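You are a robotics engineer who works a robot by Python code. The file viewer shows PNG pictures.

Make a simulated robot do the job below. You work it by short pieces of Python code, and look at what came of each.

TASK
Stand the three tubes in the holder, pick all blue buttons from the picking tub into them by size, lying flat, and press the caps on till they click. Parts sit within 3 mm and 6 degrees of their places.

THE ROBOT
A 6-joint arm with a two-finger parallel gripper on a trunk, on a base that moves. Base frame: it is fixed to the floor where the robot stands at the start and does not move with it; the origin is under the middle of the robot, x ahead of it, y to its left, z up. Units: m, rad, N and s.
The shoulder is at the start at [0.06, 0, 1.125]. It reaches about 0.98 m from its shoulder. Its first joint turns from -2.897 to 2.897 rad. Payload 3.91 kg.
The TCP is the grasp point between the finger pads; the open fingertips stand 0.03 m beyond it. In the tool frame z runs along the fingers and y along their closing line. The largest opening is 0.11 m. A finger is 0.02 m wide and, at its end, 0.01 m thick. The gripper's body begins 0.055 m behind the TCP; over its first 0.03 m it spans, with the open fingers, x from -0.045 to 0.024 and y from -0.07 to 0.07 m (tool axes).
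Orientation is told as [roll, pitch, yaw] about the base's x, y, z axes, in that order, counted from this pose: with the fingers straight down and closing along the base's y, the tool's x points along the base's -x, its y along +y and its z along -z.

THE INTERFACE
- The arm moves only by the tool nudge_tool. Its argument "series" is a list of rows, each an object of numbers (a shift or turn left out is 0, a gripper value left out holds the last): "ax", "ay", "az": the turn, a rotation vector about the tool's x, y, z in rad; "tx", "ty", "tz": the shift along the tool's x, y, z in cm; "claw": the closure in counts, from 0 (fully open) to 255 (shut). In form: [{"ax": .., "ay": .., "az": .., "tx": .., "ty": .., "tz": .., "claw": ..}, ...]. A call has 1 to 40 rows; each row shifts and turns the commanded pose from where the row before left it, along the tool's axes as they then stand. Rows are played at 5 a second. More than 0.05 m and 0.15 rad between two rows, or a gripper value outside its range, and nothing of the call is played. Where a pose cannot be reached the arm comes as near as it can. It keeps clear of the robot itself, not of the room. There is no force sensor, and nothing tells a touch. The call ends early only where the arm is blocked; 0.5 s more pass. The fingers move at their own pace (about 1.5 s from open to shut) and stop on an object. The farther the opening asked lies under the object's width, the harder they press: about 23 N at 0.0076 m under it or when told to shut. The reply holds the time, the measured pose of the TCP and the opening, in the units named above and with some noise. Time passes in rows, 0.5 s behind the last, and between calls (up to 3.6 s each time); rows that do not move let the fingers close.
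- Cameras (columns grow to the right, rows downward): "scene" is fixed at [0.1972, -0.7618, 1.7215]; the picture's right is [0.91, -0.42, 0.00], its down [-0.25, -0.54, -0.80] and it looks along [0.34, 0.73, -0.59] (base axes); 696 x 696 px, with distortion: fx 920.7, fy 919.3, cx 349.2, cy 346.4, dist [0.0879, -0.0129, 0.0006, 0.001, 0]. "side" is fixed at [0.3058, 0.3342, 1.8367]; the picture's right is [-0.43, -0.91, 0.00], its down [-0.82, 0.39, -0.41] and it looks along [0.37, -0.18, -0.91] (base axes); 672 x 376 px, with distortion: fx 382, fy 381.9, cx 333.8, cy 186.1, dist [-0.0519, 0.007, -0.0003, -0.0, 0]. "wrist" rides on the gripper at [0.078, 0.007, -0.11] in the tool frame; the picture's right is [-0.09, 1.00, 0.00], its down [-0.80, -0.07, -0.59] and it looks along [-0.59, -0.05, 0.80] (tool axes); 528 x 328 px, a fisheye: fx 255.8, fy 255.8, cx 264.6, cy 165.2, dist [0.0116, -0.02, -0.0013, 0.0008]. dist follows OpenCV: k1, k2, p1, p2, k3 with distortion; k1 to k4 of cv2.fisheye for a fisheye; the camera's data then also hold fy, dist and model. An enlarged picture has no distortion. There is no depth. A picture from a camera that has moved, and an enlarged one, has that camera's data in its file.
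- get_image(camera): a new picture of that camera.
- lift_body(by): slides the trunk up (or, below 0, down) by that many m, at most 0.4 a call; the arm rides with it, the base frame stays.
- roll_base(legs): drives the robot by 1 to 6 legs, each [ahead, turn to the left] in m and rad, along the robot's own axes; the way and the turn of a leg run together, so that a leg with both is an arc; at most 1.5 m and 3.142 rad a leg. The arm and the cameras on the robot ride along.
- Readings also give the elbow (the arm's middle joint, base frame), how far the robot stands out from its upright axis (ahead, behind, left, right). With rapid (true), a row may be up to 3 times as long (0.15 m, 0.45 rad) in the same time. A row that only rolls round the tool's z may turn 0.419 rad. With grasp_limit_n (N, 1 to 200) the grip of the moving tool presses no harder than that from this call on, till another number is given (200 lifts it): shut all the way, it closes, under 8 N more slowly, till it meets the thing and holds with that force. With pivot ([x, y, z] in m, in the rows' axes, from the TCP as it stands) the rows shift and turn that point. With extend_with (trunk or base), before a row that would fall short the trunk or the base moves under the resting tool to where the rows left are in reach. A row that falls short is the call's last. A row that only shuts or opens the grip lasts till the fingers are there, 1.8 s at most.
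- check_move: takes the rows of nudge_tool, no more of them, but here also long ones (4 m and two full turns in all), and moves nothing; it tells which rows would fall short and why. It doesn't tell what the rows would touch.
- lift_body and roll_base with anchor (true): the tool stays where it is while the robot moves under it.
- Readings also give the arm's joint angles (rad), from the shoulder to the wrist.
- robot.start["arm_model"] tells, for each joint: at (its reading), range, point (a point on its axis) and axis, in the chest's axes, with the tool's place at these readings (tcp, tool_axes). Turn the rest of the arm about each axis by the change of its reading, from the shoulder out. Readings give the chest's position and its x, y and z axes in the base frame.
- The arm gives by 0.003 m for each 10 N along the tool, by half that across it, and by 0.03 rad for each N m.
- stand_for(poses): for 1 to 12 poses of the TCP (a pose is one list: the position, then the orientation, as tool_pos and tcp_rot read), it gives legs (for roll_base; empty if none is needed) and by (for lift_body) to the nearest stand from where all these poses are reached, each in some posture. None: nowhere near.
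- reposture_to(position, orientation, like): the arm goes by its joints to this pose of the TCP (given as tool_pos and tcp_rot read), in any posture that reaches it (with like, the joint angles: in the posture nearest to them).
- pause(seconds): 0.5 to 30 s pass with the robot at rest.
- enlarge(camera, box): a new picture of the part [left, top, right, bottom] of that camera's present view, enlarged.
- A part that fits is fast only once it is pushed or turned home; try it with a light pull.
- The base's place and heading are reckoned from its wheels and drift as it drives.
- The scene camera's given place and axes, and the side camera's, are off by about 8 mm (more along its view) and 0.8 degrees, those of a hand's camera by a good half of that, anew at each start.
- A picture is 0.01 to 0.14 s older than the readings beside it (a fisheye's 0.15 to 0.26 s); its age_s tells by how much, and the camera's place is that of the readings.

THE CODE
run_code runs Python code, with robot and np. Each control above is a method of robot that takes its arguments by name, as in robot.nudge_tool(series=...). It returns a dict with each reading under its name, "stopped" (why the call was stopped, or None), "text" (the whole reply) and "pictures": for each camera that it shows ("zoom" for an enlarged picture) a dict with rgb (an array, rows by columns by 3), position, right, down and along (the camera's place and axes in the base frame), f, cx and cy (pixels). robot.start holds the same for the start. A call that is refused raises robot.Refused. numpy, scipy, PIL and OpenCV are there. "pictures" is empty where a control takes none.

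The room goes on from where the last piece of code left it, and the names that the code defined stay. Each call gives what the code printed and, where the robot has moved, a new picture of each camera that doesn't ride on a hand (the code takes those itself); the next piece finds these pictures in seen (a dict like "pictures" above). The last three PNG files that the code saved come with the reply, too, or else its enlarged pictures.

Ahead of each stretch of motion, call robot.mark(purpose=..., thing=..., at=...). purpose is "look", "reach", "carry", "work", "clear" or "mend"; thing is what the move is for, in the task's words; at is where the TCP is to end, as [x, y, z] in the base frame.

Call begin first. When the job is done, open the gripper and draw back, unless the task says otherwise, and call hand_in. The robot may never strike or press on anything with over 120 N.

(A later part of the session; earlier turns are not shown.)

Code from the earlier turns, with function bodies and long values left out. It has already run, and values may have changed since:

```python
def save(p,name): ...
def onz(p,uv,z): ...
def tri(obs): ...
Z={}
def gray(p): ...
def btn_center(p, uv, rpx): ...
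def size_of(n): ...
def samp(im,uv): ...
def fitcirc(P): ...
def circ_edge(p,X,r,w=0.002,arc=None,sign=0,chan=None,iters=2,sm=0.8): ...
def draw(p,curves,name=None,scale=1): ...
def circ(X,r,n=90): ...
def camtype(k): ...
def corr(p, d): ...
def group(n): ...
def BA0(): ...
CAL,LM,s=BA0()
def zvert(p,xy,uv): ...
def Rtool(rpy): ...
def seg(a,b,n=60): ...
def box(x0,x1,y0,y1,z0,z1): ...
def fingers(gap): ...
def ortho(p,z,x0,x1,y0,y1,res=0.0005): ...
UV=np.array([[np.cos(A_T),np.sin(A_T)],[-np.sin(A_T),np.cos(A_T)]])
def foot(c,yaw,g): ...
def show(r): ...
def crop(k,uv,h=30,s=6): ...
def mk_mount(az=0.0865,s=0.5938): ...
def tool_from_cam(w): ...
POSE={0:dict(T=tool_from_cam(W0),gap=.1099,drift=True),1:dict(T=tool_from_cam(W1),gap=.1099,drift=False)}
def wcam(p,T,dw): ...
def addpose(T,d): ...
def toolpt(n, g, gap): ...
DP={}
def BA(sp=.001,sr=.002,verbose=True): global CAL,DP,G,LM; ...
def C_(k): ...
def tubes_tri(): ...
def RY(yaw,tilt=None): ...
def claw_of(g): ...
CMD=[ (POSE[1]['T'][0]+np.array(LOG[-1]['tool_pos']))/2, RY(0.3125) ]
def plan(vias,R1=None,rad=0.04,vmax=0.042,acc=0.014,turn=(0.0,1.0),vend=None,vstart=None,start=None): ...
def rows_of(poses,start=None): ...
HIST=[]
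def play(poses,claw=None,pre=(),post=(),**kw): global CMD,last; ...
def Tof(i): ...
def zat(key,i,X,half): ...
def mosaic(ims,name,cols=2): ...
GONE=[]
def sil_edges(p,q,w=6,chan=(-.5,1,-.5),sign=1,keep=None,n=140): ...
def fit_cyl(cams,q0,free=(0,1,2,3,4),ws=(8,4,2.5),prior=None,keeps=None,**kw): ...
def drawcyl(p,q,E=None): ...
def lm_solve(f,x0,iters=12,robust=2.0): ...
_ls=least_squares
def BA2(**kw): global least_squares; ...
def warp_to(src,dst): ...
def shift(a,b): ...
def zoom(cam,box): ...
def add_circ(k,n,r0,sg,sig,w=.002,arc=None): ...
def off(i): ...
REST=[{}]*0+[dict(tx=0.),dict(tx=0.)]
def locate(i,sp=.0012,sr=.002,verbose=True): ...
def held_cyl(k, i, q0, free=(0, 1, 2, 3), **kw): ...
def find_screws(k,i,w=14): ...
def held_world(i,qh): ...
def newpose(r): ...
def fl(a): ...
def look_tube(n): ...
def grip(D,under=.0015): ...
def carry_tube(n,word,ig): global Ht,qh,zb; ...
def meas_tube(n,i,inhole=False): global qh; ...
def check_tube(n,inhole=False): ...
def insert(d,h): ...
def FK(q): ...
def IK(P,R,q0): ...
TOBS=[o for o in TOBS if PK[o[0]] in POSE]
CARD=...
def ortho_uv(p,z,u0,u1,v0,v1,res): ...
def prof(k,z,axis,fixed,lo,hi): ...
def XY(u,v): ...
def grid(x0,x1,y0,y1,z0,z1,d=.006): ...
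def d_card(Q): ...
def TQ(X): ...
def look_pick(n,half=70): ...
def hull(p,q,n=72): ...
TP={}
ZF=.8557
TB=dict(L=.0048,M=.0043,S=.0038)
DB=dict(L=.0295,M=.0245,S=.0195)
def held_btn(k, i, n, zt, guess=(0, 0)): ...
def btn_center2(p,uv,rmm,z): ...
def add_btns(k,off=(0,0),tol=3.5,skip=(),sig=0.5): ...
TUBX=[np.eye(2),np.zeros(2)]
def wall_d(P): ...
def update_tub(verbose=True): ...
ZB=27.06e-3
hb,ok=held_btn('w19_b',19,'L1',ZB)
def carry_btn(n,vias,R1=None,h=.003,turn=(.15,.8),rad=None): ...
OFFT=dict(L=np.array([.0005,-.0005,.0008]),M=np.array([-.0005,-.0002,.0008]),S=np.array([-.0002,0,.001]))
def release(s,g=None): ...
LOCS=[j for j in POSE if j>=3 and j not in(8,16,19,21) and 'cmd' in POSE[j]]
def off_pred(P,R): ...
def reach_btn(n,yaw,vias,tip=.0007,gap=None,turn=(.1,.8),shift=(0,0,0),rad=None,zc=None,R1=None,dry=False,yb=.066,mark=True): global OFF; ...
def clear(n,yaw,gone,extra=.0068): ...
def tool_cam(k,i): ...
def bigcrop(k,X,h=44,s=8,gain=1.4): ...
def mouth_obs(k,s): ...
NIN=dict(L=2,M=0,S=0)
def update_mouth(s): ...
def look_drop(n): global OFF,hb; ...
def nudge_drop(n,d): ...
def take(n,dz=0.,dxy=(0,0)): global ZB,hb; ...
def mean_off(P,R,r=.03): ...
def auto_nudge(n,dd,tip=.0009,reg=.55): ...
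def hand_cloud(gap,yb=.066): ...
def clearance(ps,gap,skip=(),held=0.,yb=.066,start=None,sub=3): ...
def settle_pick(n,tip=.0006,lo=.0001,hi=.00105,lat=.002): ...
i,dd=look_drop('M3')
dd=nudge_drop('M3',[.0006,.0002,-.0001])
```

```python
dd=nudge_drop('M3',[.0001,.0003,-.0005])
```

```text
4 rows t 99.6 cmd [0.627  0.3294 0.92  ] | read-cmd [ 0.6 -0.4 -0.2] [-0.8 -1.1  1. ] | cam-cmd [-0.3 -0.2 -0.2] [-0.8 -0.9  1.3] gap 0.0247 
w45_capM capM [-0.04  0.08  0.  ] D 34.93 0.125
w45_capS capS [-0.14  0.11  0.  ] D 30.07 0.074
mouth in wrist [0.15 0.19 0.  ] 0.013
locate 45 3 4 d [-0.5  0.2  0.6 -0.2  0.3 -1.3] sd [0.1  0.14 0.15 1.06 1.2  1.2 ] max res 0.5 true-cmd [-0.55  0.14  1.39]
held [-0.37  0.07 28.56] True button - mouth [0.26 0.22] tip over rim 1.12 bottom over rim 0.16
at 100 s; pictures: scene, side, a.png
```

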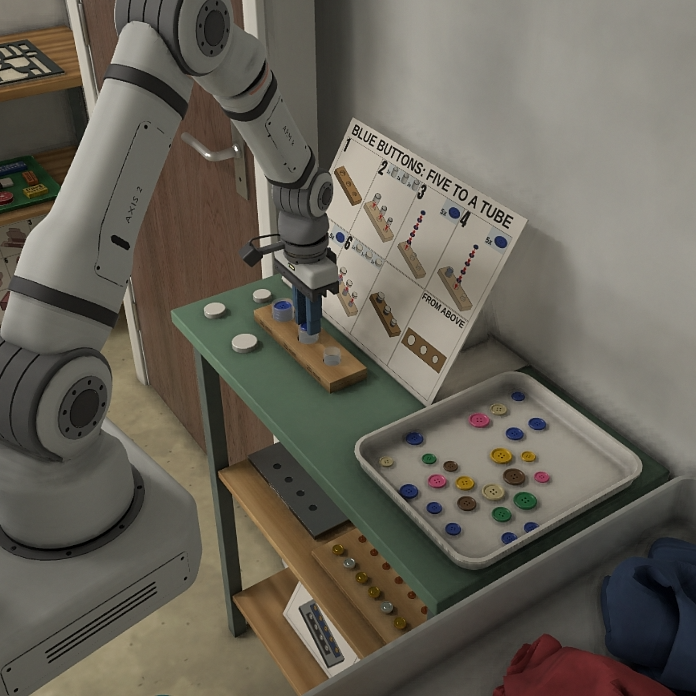

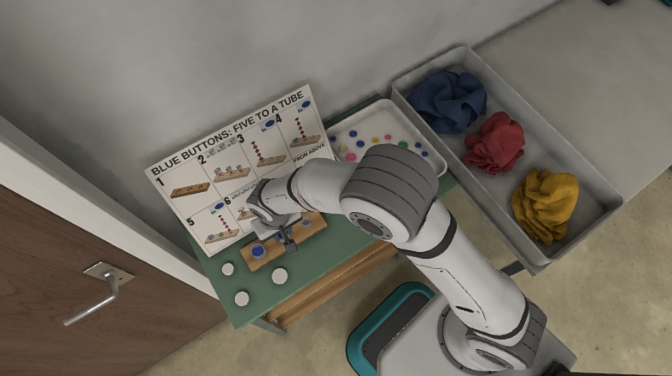

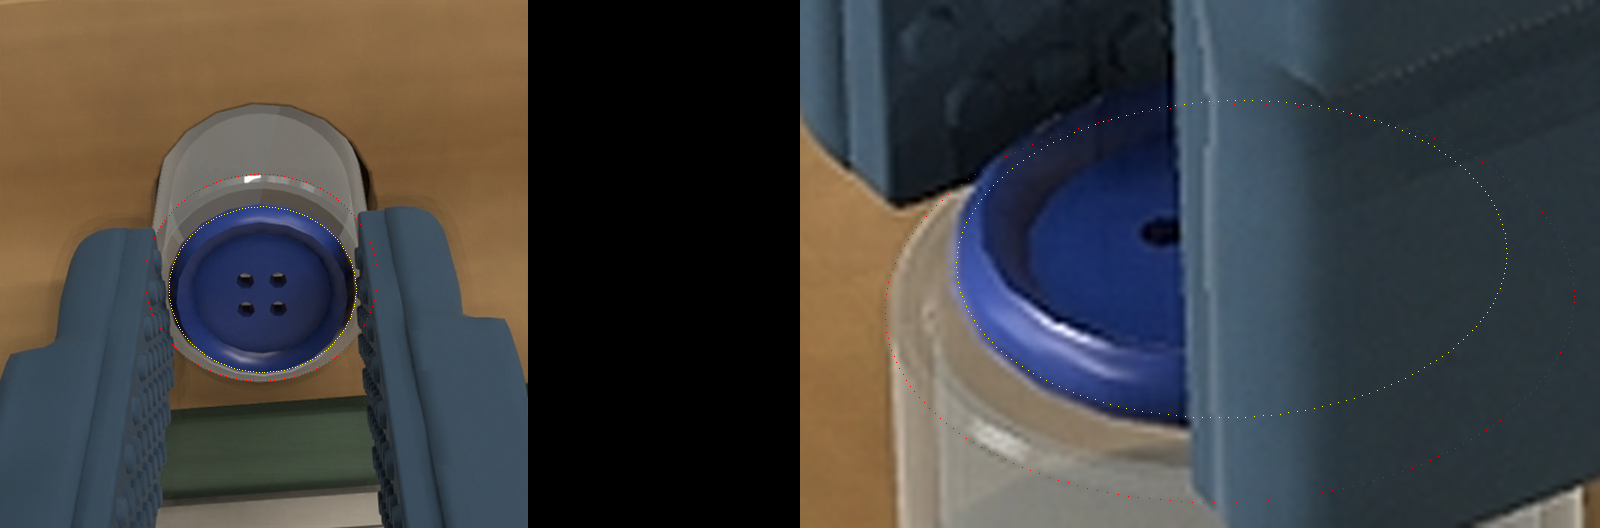

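```python
i=release('M'); NIN['M']=1
```

```text
2 rows t 100.4 cmd [0.627  0.3294 0.92  ] | read-cmd [ 0.8 -0.3 -0.5] [-0.8 -1.1  1. ] | cam-cmd [-0.1 -0.1 -0.5] [-0.9 -0.8  1.3] gap 0.0315
at 100 s; pictures: scene, side, a.png
```

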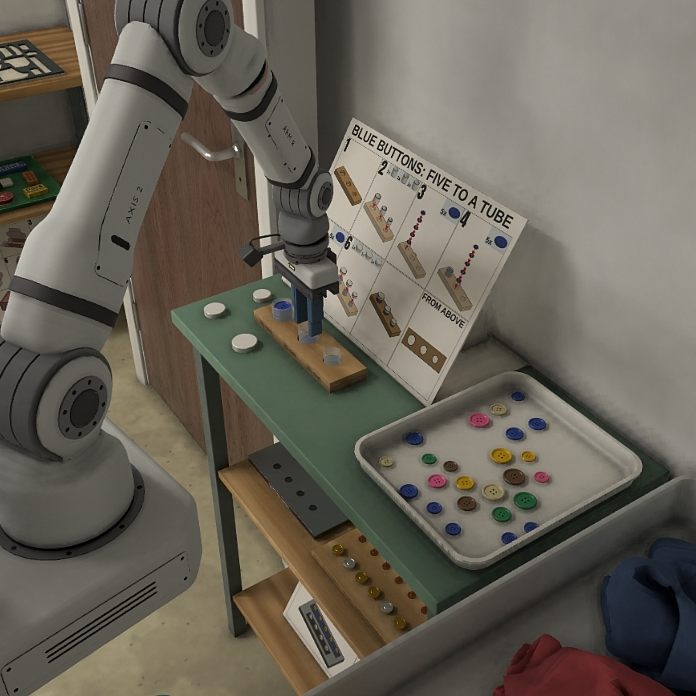

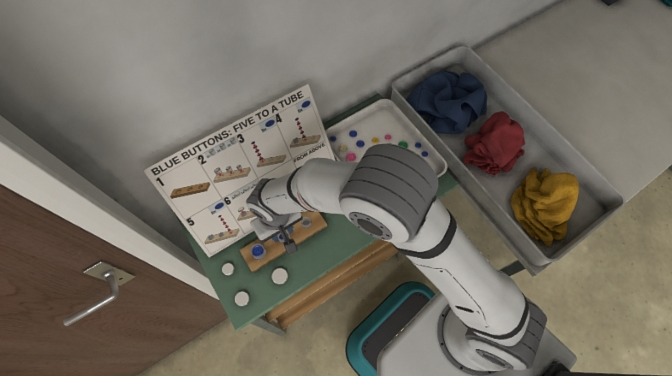

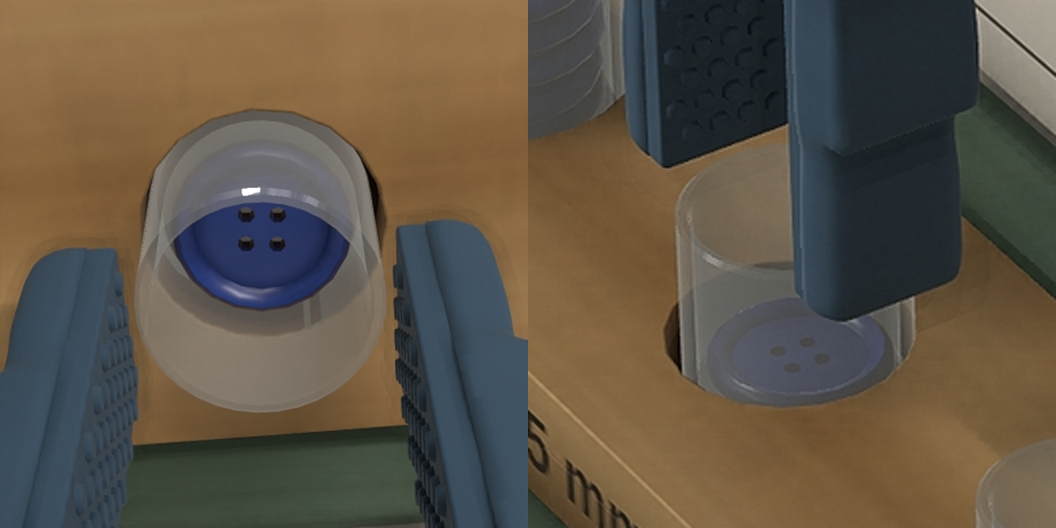

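```python
i=reach_btn('M2',0.15,[XY(.70,-.08)],tip=.0006)
TP['M'][:2]=update_mouth('M')
```

```text
16 {'reach': -0.0, 'roll': 1, 'card': 33.7, 'wall': 82.0, 'arm-card': 74.7, 'tub': 38.4, 'btn': 8.4} OFF [-1.5 -0.2  0.9]
18 rows t 104.1 cmd [0.8059 0.0175 0.8854] | read-cmd [ 1.2  0.  -1. ] [-0.8 -1.1  1. ] | cam-cmd [ 0.6 -0.6 -0.9] [-2.2 -1.9  0.3] gap 0.0315 
locate 47 6 4 d [ 1.1  0.1 -0.6  2.   0.7  0.3] sd [0.08 0.06 0.14 1.2  1.02 1.1 ] max res 0.8 true-cmd [-0.48 -0.06  0.26]
M2 in tool [ 1.09  0.03 27.56] tip above ZF -0.0
mouth M moved [0.13 0.12] 0.26
at 104 s; pictures: scene, side, a.png, b.png
```

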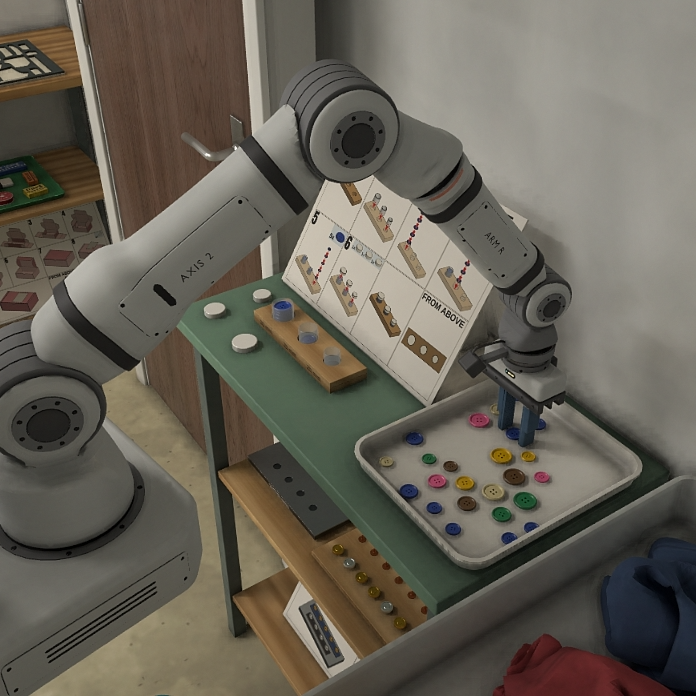

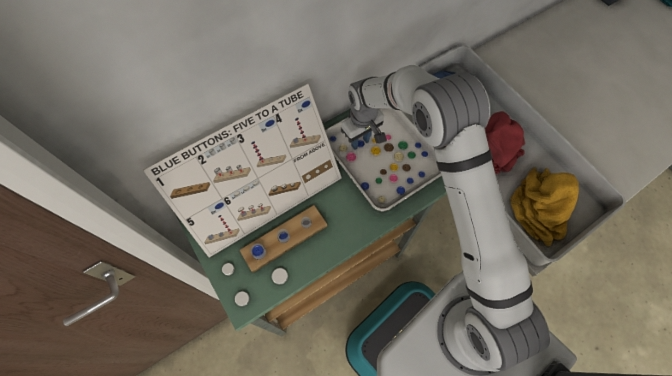

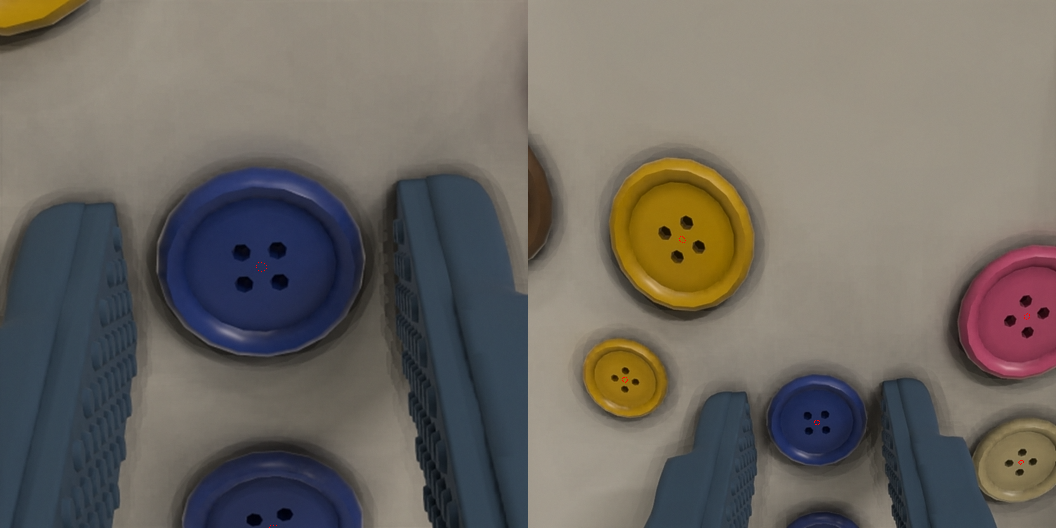

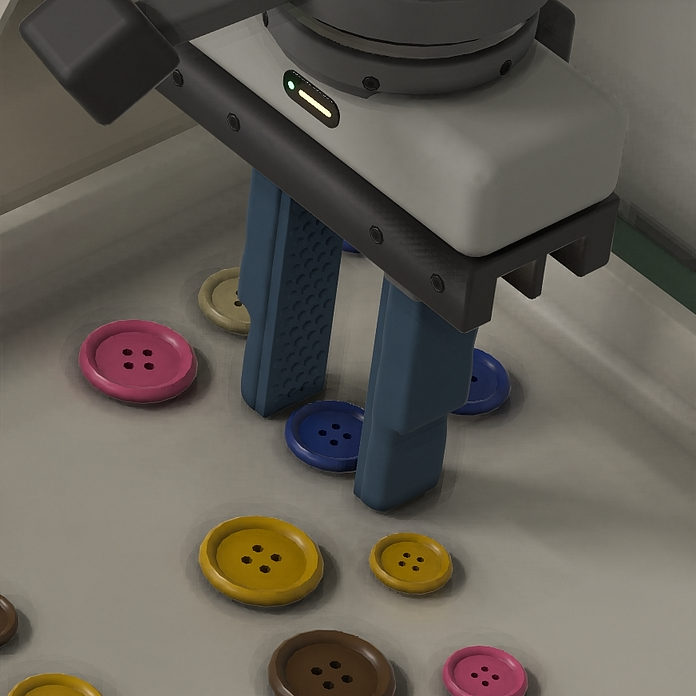

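```python
def take(n,dz=0.):
    global ZB,hb
    s=n[0]; c2=claw_of(DB[s]-.0017); c0=claw_of(last['finger_gap']); two=c2-8-c0>=7.5; j=max(POSE)
    if dz: r=play([(CMD[0]+[0,0,dz],CMD[1].copy())],post=[dict(claw=c2-8) if two else dict(tx=0.),dict(claw=c2),dict(tx=0.)])
    else: r=play([],post=([dict(claw=c2-8)] if two else [])+[dict(claw=c2)])
    assert -.0012<r['finger_gap']-DB[s]<.0009,r['finger_gap']
    i=newpose(r); DP[i]=DP[j].copy(); POSE[i]['T']=(POSE[j]['T'][0]+[0,0,dz],POSE[j]['T'][1]); T=Tof(i); GONE.append(n)
    k='w%d_b'%i; zat(k,i,LM[n],48)
    if dz:
        zat('w%d_a'%i,i,T[0]+T[1]@[.055,0,.04],85); zat('sc_g%d'%i,i,T[0],62); TOBS.extend(find_screws('sc_g%d'%i,i)); add_btns('w%d_a'%i,sig=.6); locate(i); T=Tof(i)
    X=T[1].T@(LM[n]-T[0]); ZB=X[2]; hb,ok=held_btn(k,i,n,ZB,(X[0],0)); hb[1]=.0001
    if not ok: hb[0]=X[0]
    print('held',(hb*1000).round(2),ok,'tip above floor',round((T[0][2]-.03-ZF)*1000,2))
take('M2',dz=.0005)
OFFT['M']=mean_off(TP['M'],CMD[1]); print(OFFT['M']*1000)
r=carry_btn('M2',[XY(.70,-.08)],h=.002); update_tub(); i,dd=look_drop('M2'); LOCS.append(i)
```

```text
4 rows t 105.2 cmd [0.8059 0.0175 0.8859] | read-cmd [ 1.4  0.  -0.5] [-0.8 -1.1  3. ] | cam-cmd [ 1.5 -0.6  1. ] [-1.7 -0.9 -1.1] gap 0.0242 
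locate 48 4 4 d [ 1.6  0.2 -0.3  0.8 -0.1 -0.1] sd [0.08 0.08 0.15 1.2  1.13 1.13] max res 2.0 true-cmd [ 0.   -0.03  0.53]
held [ 1.56  0.1  28.33] True tip above floor 0.76
[-0.68158039  0.18986022  0.78696018]
15 {'reach': -0.0, 'roll': 1, 'card': 34.1, 'wall': 82.0, 'arm-card': 75.4, 'tubes': 27.7, 'tub': 37.9, 'btn': 11.8}
17 rows t 108.7 cmd [0.629  0.3295 0.9215] | read-cmd [-0.2  0.8 -2.4] [-0.8 -1.1  3. ] | cam-cmd [-0.5  1.2 -1.2] [-1.  -0.7 -0.2] gap 0.0242 
tub shift [ 0.01  0.   -0.06] seen 23 moved {} unseen []
w49_capM capM [-0.06 -0.1   0.  ] D 35.04 0.1
w49_capS capS [-0.02  0.    0.  ] D 30.19 0.074
mouth in wrist [ 0.05 -0.32  0.  ] 0.027
locate 49 3 4 d [-0.8  0.3 -0.9  0.   0.2 -0.5] sd [0.1  0.14 0.15 1.07 1.19 1.19] max res 0.3 true-cmd [-1.48  0.53 -0.1 ]
held [ 1.39  0.09 28.33] True button - mouth [-0.6   0.33] tip over rim 1.12 bottom over rim 0.39
at 109 s; pictures: scene, side, a.png
```

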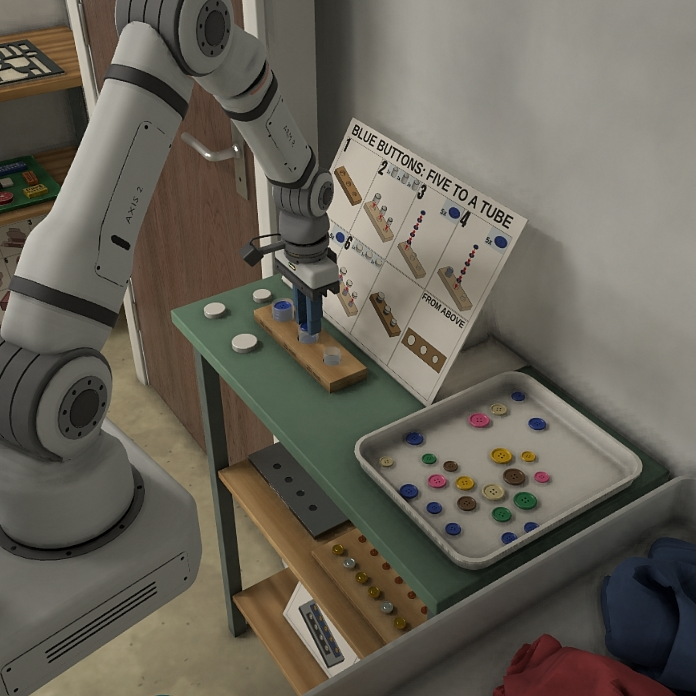

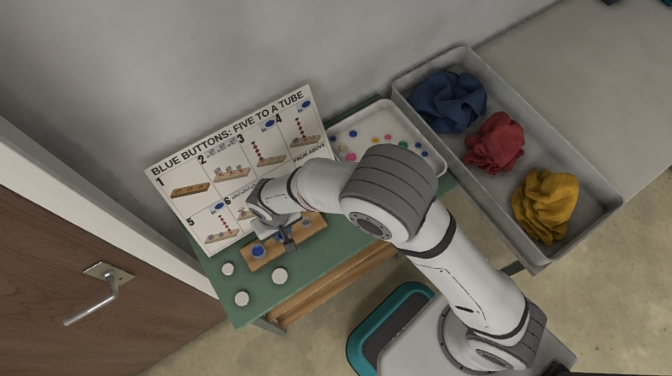

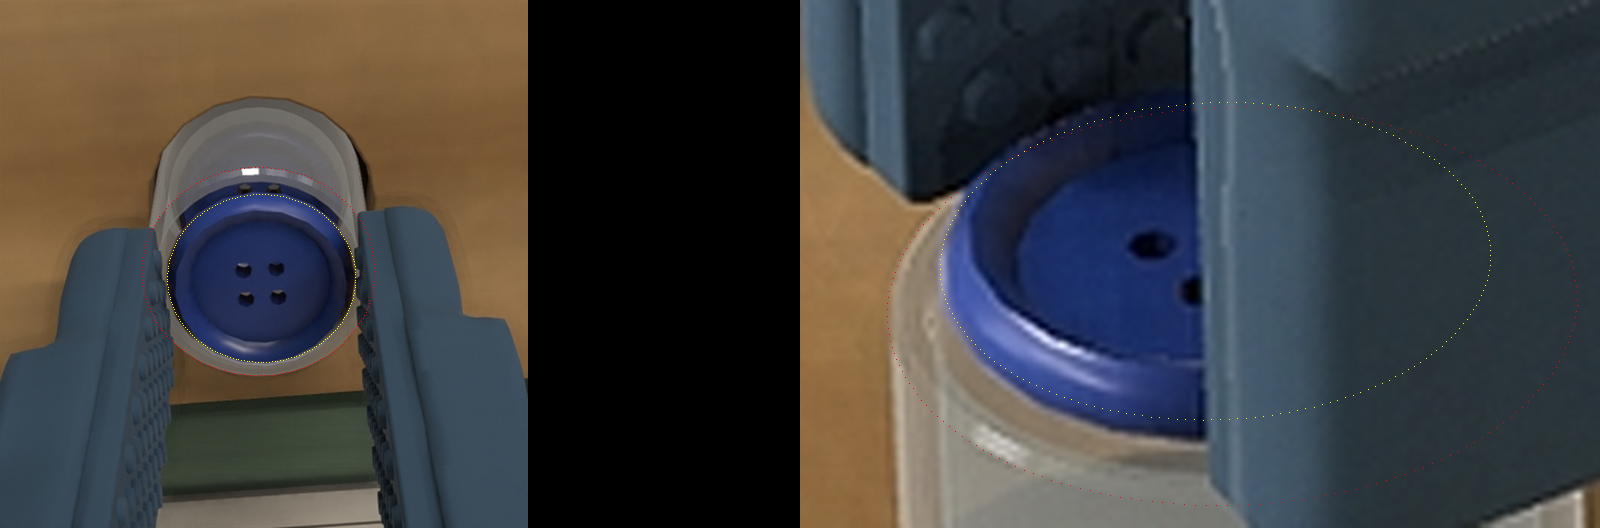

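```python
dd=auto_nudge('M2',dd,tip=.0009,reg=.5)
```

```text
nudge [ 0.28 -0.19 -0.57]
4 rows t 109.6 cmd [0.6292 0.3293 0.9209] | read-cmd [-0.2  0.8 -1.8] [-0.8 -1.1  3. ] | cam-cmd [-0.6  1.2 -0.7] [-0.6 -0.8 -0.2] gap 0.0242 
w50_capM capM [-0.15  0.04  0.  ] D 35.0 0.118
w50_capS capS [-0.09  0.1   0.  ] D 30.16 0.079
mouth in wrist [ 0.05 -0.21  0.  ] 0.021
locate 50 3 4 d [-0.8  0.4 -0.4  0.1 -0.1 -1. ] sd [0.1  0.14 0.15 1.07 1.19 1.19] max res 0.3 true-cmd [-1.46  0.6   0.43]
held [ 1.39  0.1  28.33] True button - mouth [-0.3   0.22] tip over rim 1.08 bottom over rim 0.35
at 110 s; pictures: scene, side, a.png
```

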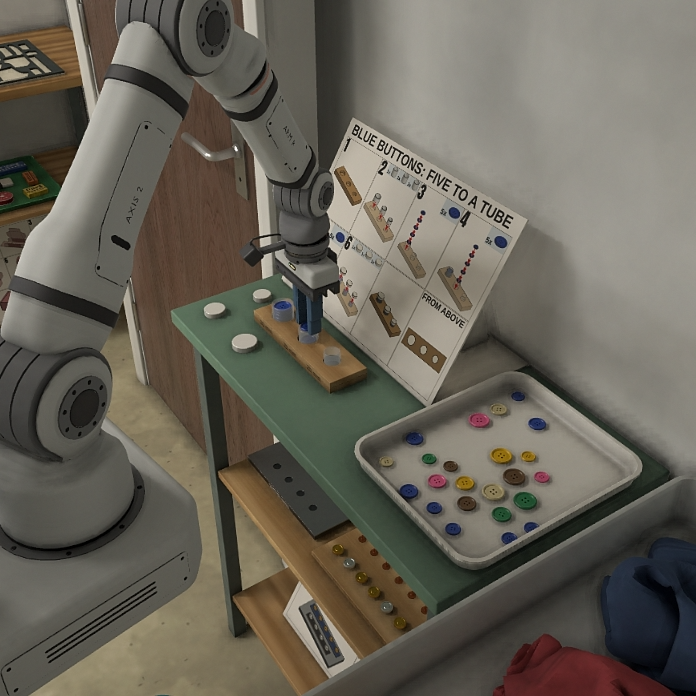

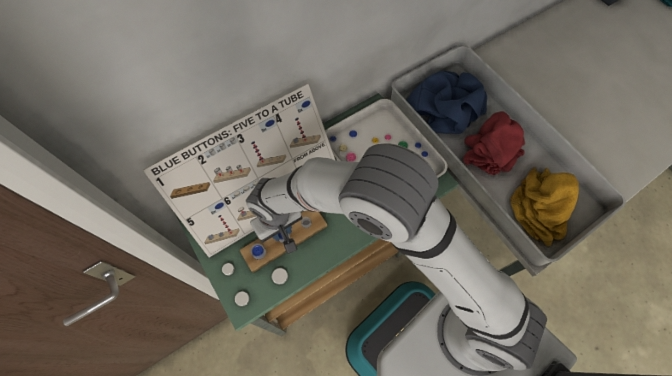

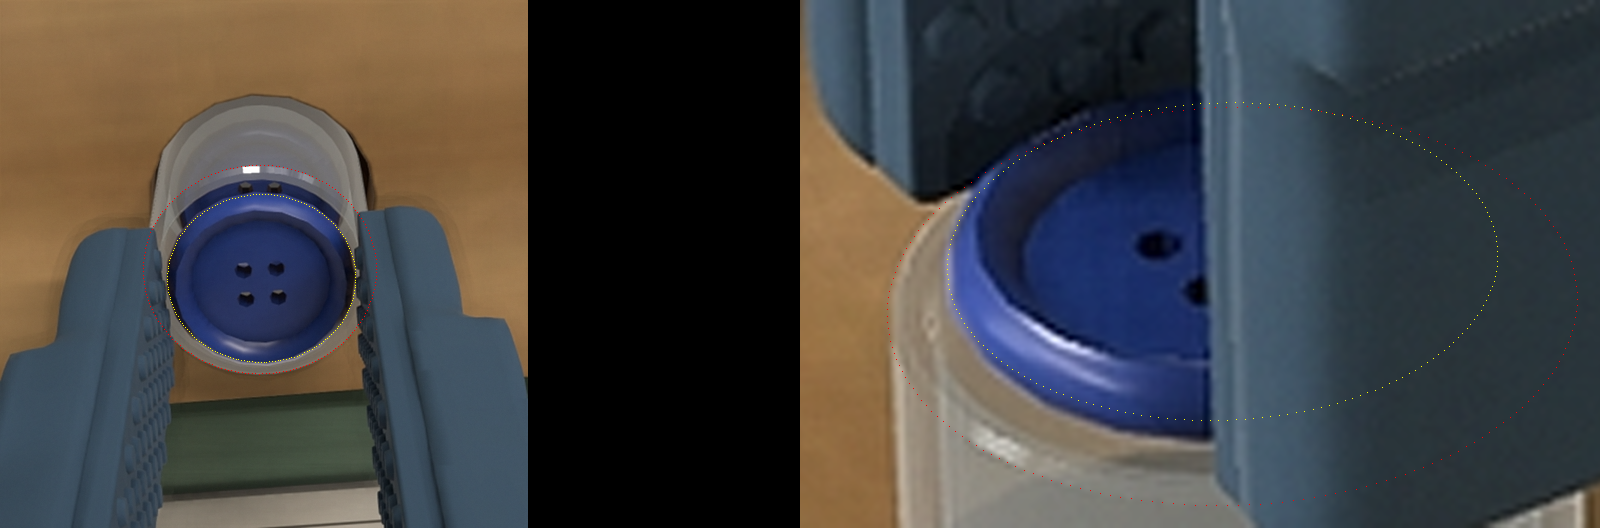

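```python
i=release('M'); NIN['M']=2
```

```text
2 rows t 110.4 cmd [0.6292 0.3293 0.9209] | read-cmd [-0.1  0.9 -2.1] [-0.8 -1.1  1. ] | cam-cmd [-0.4  1.3 -0.9] [-0.7 -0.6 -0.3] gap 0.0314
at 110 s; pictures: scene, side, a.png
```

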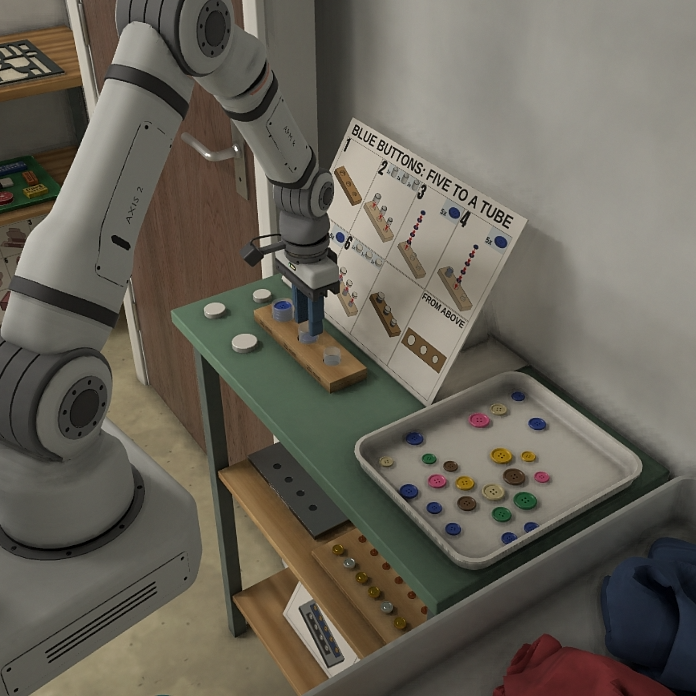

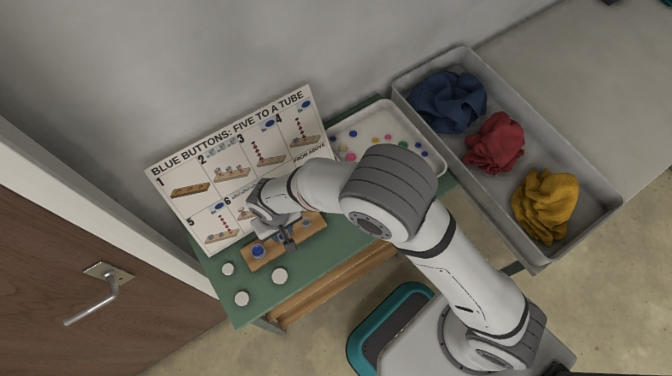

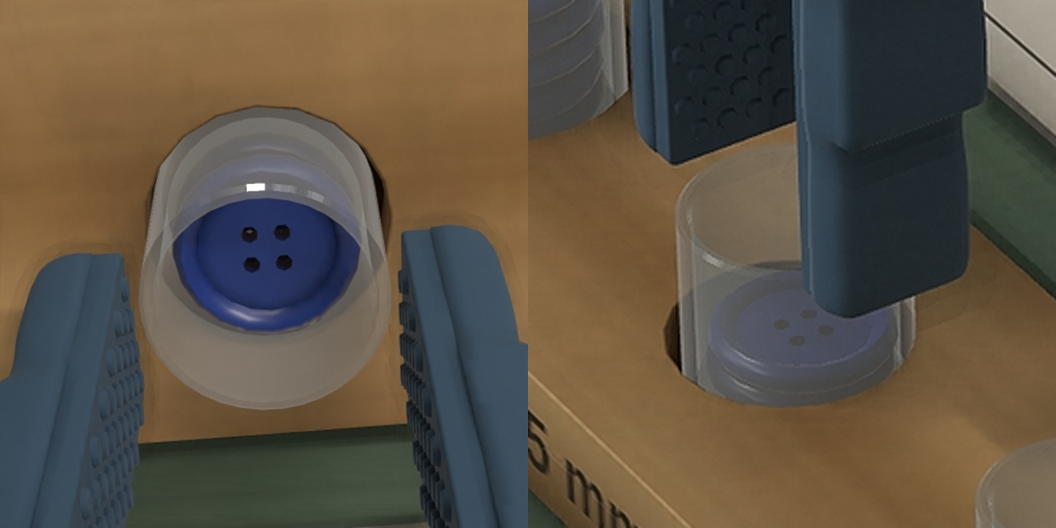

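```python
i=reach_btn('M1',0.15,[XY(.71,-.09)],tip=.0007)
TP['M'][:2]=update_mouth('M')
T=Tof(i); zat('sc_handM1',i,T[0]+[0,0,.1],115); zat('sd_handM1',i,T[0]+[0,.02,.1],75); zat('w_S1',i,LM['S1'],60); iM1=i
H=hand_cloud(last['finger_gap'],.066)
bx=[box(-.045,.024,-.066,.066,-.11,-.055)@T[1].T+T[0],(box(-.024,.024,-.056,.056,-.105,-.055)@T[1].T+T[0],(0,255,0)),(circ([0,0,-.115],.042)@T[1].T+T[0],(255,255,0)),(circ([0,0,-.16],.042)@T[1].T+T[0],(255,255,0)),(seg(CARD['BR'],CARD['TR'],200),(0,255,255))]
mosaic([draw(C_('sc_handM1'),bx),draw(C_('sd_handM1'),bx)],'b.png'); save(Z['w_S1'],'c.png')
```

```text
16 {'reach': -0.0, 'roll': 1, 'card': 32.2, 'wall': 41.7, 'arm-card': 63.9, 'tub': 29.8, 'btn': 17.6} OFF [-1.5 -0.2  0.6]
18 rows t 114.1 cmd [0.8459 0.0219 0.8858] | read-cmd [ 0.6  1.  -0.4] [-0.8 -1.1  3. ] | cam-cmd [-1.3  0.9 -0.2] [ 0.4 -1.7 -0.2] gap 0.0314 
locate 52 3 4 d [-0.5  0.6  0.8  1.   1.4 -0.8] sd [0.1  0.07 0.17 1.45 1.11 1.34] max res 0.7 true-cmd [-1.97  0.45  1.42]
M1 in tool [-0.37 -0.7  29.07] tip above ZF 1.5
mouth M moved [ 0.01 -0.01] 0.25
at 114 s; pictures: scene, side, a.png, b.png, c.png
```

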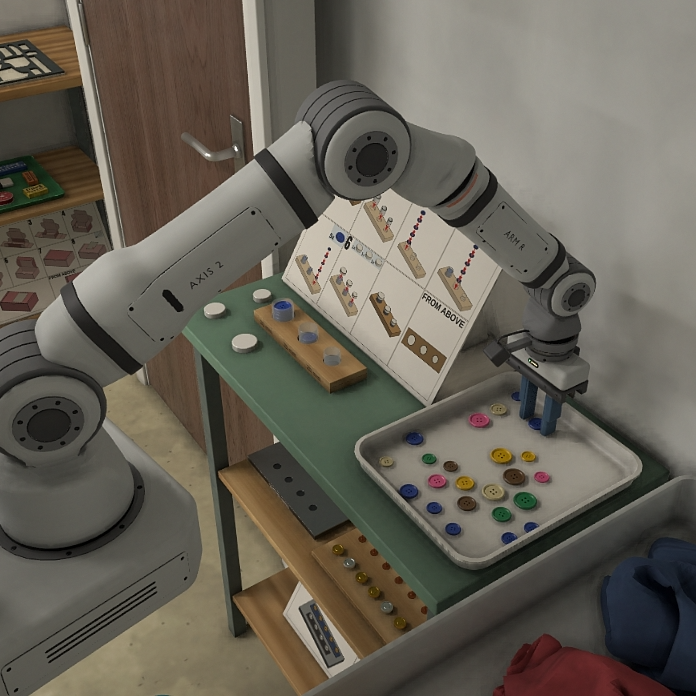

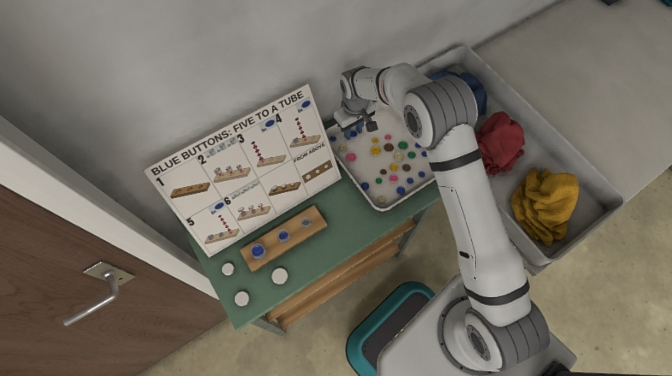

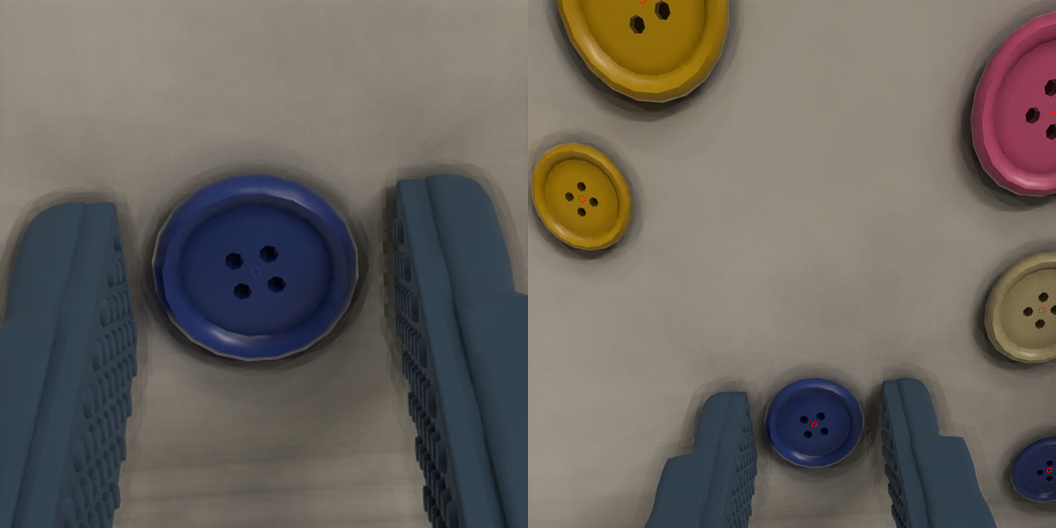

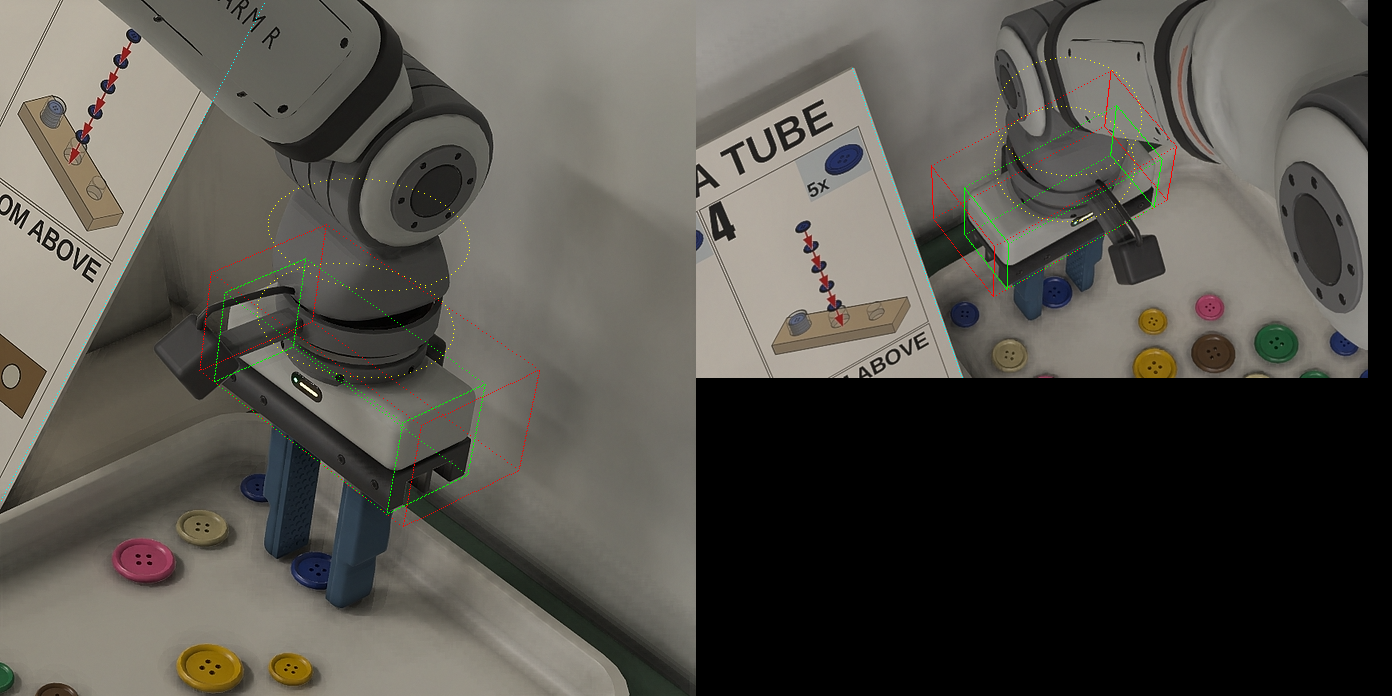

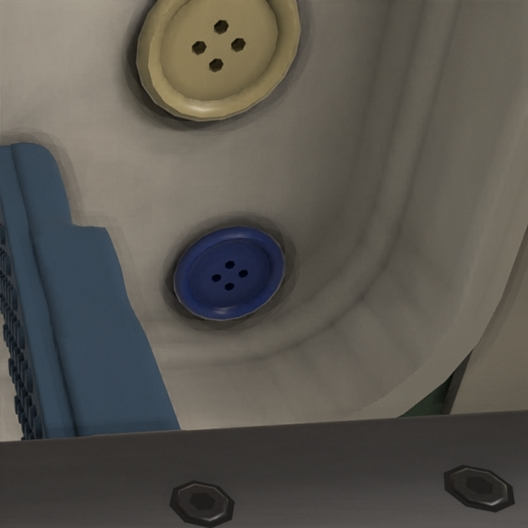

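```python
ims=[]
for k in ('w_S1','sc_S1','sd_S1'):
    a=ortho_uv(C_(k),ZF,.82,.90,-.08,0.,.0002)
    for u in np.arange(.82,.901,.01): a[min(399,int(round((.90-u)/.0002))),::4]=(255,0,0)
    for v in np.arange(-.08,.001,.01): a[::4,min(399,int(round(-v/.0002)))]=(255,0,0)
    ims.append(np.clip(a*1.5,0,255).astype(np.uint8))
mosaic(ims,'c.png',3); print(UV@LM['S1'][:2],UV@(TUBX[0]@XY(.8817,-.0165)+TUBX[1]))
take('M1',dz=-.0009)
OFFT['M']=mean_off(TP['M'],CMD[1]); print(OFFT['M']*1000)
r=carry_btn('M1',[XY(.71,-.09)],h=.002); update_tub(); i,dd=look_drop('M1'); LOCS.append(i)
```

```text
[ 0.85690777 -0.04393068] [ 0.88117261 -0.01517702]
4 rows t 115.2 cmd [0.8459 0.0219 0.8849] | read-cmd [-0.1  0.8 -1. ] [0.8 1.1 3. ] | cam-cmd [-0.7 -0.4 -0.1] [-0.7  0.3 -1.3] gap 0.0242 
locate 53 1 4 d [ 0.5  1.3 -0.5  1.4  1.6 -1. ] sd [0.11 0.11 0.19 1.6  1.62 1.58] max res 0.6 true-cmd [-1.    1.17  0.1 ]
held [ 0.92  0.1  26.84] True tip above floor -0.72
[-0.94432358  0.31465172  0.58082863]
16 {'reach': -0.0, 'roll': 1, 'card': 31.9, 'wall': 41.7, 'arm-card': 64.1, 'tubes': 27.4, 'tub': 28.1, 'btn': 20.7}
18 rows t 118.9 cmd [0.6286 0.3293 0.9217] | read-cmd [ 0.9  1.8 -0.6] [-1.1  0.8  3. ] | cam-cmd [ 0.6  0.2 -0.5] [-2.7  0.3 -0.4] gap 0.0241 
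tub shift [-0.03 -0.67 -3.32] seen 22 moved {} unseen []
w54_capM capM [-0.25  0.19  0.  ] D 34.97 0.123
w54_capS capS [0.03 0.15 0.  ] D 30.24 0.07
mouth in wrist [ 0.16 -0.46  0.  ] 0.018
locate 54 3 4 d [ 0.7  0.8  0.1 -0.4  0.7 -0.9] sd [0.1  0.14 0.15 1.07 1.2  1.2 ] max res 0.5 true-cmd [-0.26  1.13  0.7 ]
held [ 0.76  0.1  26.84] True button - mouth [0.81 0.78] tip over rim 2.12 bottom over rim 2.88
at 119 s; pictures: scene, side, c.png, a.png
```

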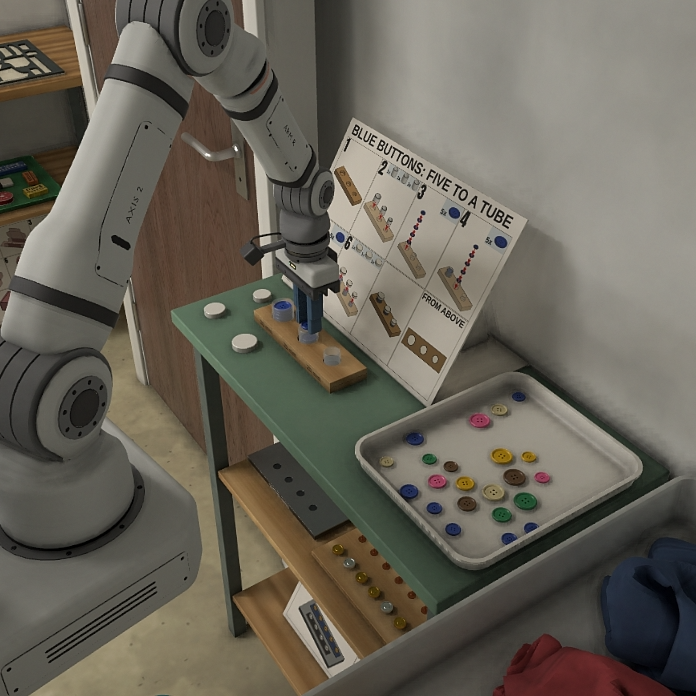

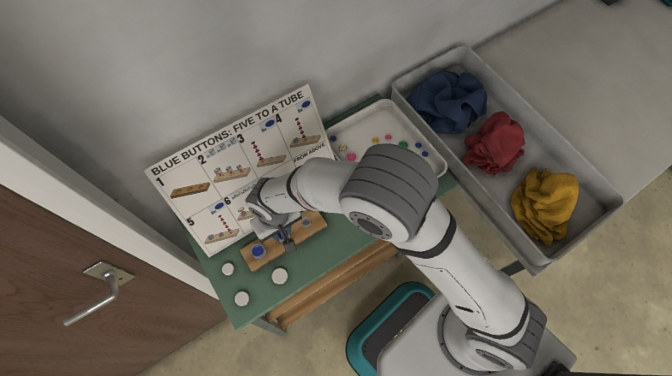

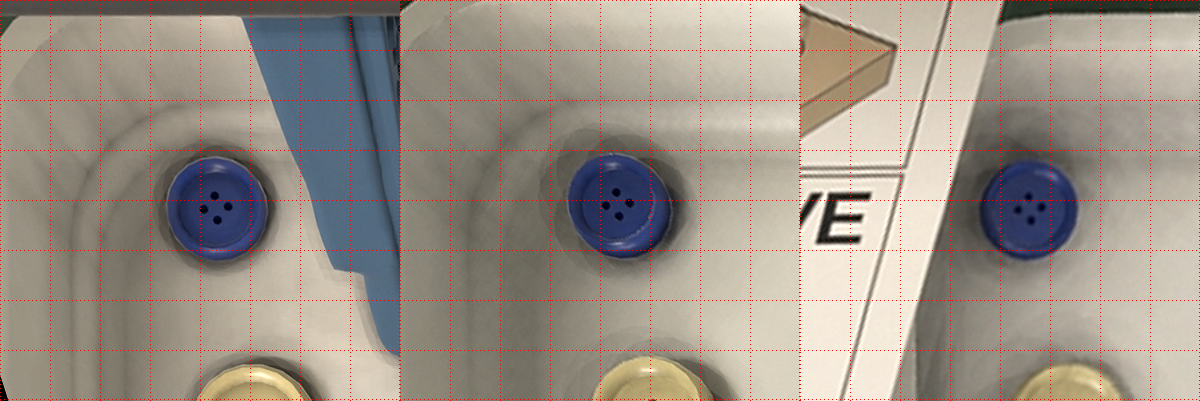

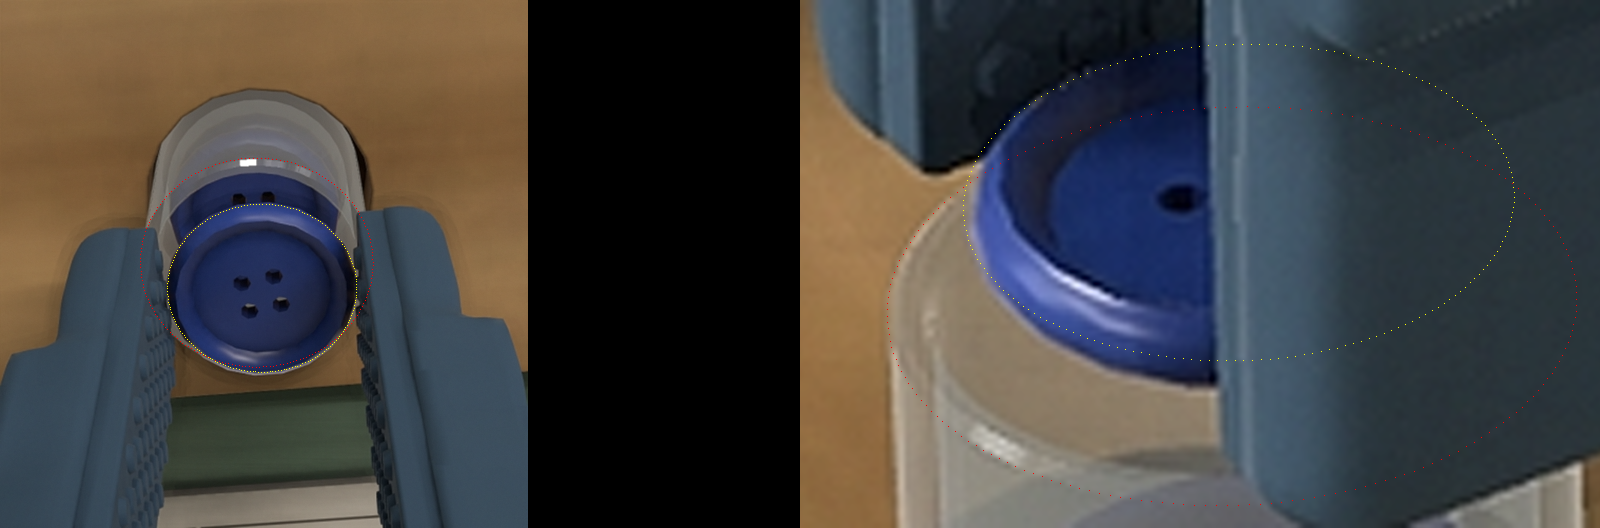

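```python
def zb_scene(i,s,hb_):
    T=Tof(i); p=C_('sc_g%d'%i); o=C_('w%d_t'%i)['position']; X0=T[0]+T[1]@hb_; d=(X0-o)/abs((X0-o)[2])
    def q(a): X=X0+d*a; return [X[0],X[1],X[2]-.0004,TB[s]-.0003,DB[s]/2-.0002,.01]
    a=0.
    for w in (5,3):
        E=sil_edges(p,q(a),w,chan=(-.5,-.5,1),sign=-1,keep=lambda P,N:(N[:,0]<-.45)&(N[:,1]>.1),n=300)
        def f(x):
            _,eq=hull(p,q(x[0])); return (E@eq[:,:2].T+eq[:,2]).max(1)
        s_=_ls(f,[a],loss='cauchy',f_scale=.5,x_scale=.001); a=s_.x[0]
    return a,np.median(np.abs(s_.fun))
for j,s_,h_ in [(20,'L',(-.78,.11,27.06)),(23,'L',(.35,.08,27.61)),(28,'L',(0,.1,28.36)),(32,'L',(-1.35,.07,28.18)),(33,'L',(-1.32,.08,28.18)),(37,'L',(.61,.07,29.05)),(42,'M',(-.39,.07,28.56)),(44,'M',(-.37,.07,28.56)),(45,'M',(-.37,.07,28.56)),(49,'M',(1.39,.09,28.33)),(50,'M',(1.39,.1,28.33)),(54,'M',(.76,.1,26.84))]:
    a,e=zb_scene(j,s_,np.array(h_)/1000); print(j,round(a*1000,2),round(e,2))
```

```text
20 -0.18 0.03
23 -0.3 0.29
28 0.06 0.49
32 0.11 0.74
33 -0.4 0.24
37 0.13 1.15
42 -0.33 0.07
44 -0.59 0.34
45 -0.59 0.37
49 -0.09 0.59
50 0.13 0.52
54 0.46 0.24
at 119 s; pictures: none, as the robot has not moved
```

```python
ZB=.02755; T=Tof(54); hb,ok=held_btn('w54_t',54,'M1',ZB,hb[:2]); X=T[0]+T[1]@hb; dd=np.r_[(X-TP['M'])[:2],dd[2]]; print(dd*1000)
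dd=auto_nudge('M1',dd,tip=.0008,reg=.5)
```

```text
[1.19680373 0.8072805  2.11796533]
nudge [-0.9  -0.46 -1.27]
4 rows t 119.8 cmd [0.6277 0.3288 0.9204] | read-cmd [0.3 1.2 0.6] [0.8 1.1 3. ] | cam-cmd [0.1 1.2 0.1] [1.1 0.1 1.2] gap 0.0242 
w55_capM capM [-0.42  0.02  0.  ] D 35.01 0.136
w55_capS capS [-0.21  0.08  0.  ] D 30.2 0.101
mouth in wrist [ 0.13 -0.28  0.  ] 0.022
locate 55 3 4 d [ 0.7  0.9  0.3 -0.8  0.1 -1.2] sd [0.1  0.14 0.15 1.07 1.2  1.2 ] max res 0.3 true-cmd [-0.24  1.17  0.87]
held [ 0.38  0.08 27.55] True button - mouth [0.32 0.46] tip over rim 1.02 bottom over rim 1.07
at 120 s; pictures: scene, side, a.png
```

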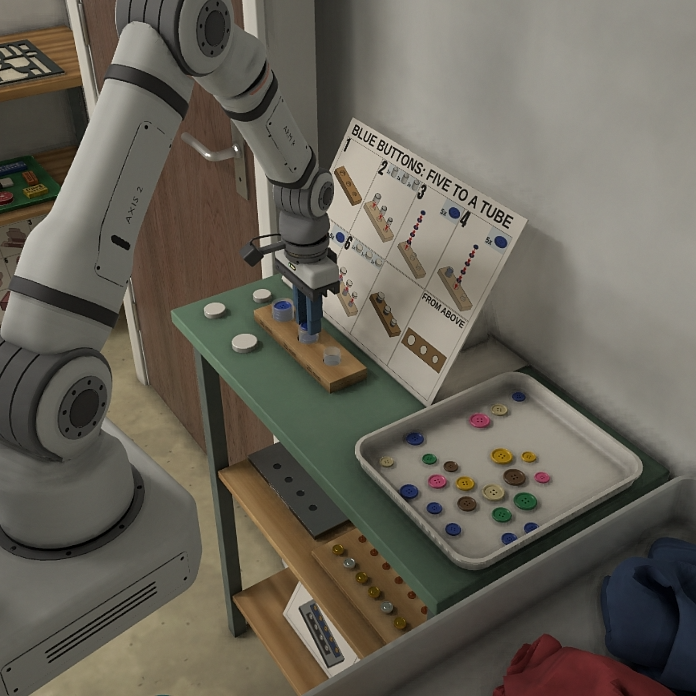

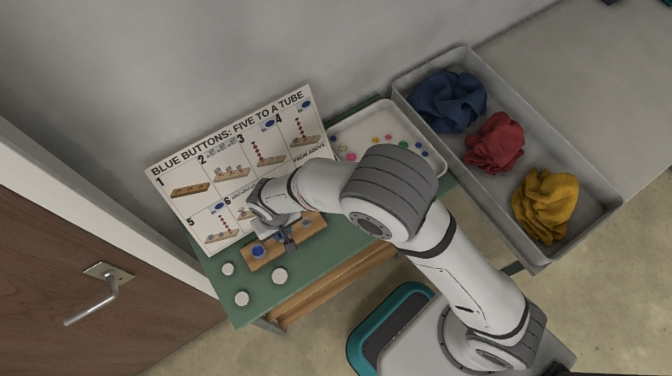

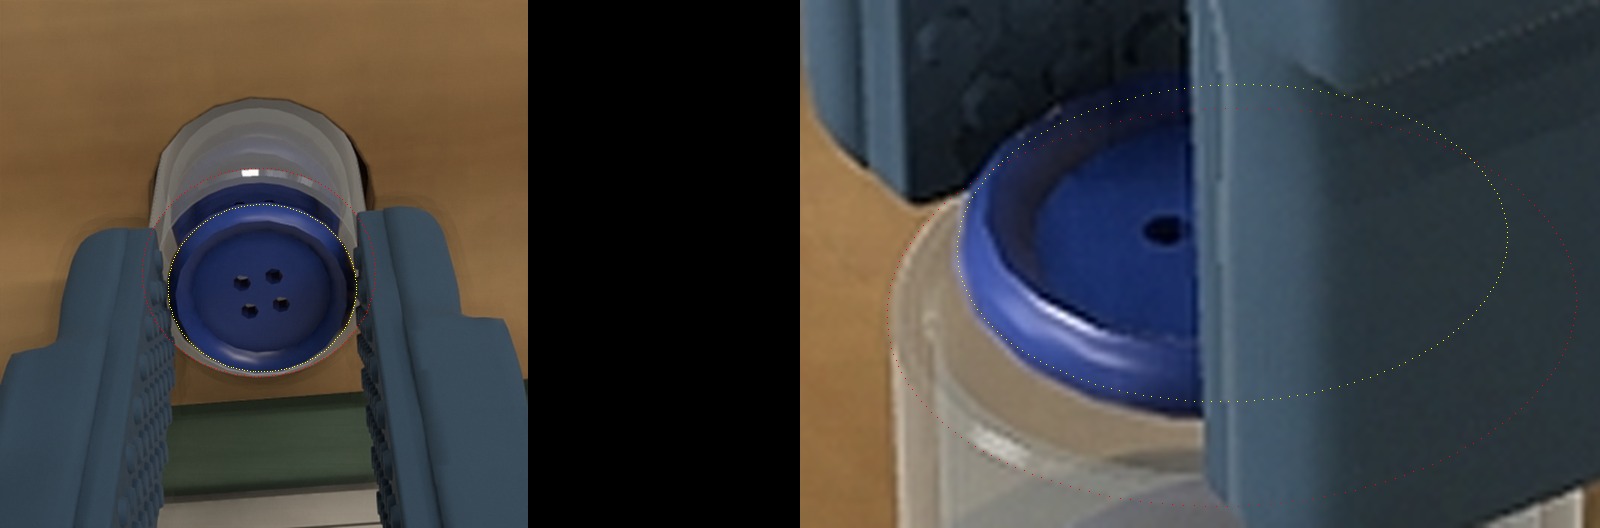

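```python
i=release('M'); NIN['M']=3
```

```text
2 rows t 120.8 cmd [0.6277 0.3288 0.9204] | read-cmd [0.4 1.3 0.6] [0.8 1.1 3. ] | cam-cmd [0.2 1.2 0.1] [0.7 0.3 1.1] gap 0.0312
at 121 s; pictures: scene, side, a.png
```

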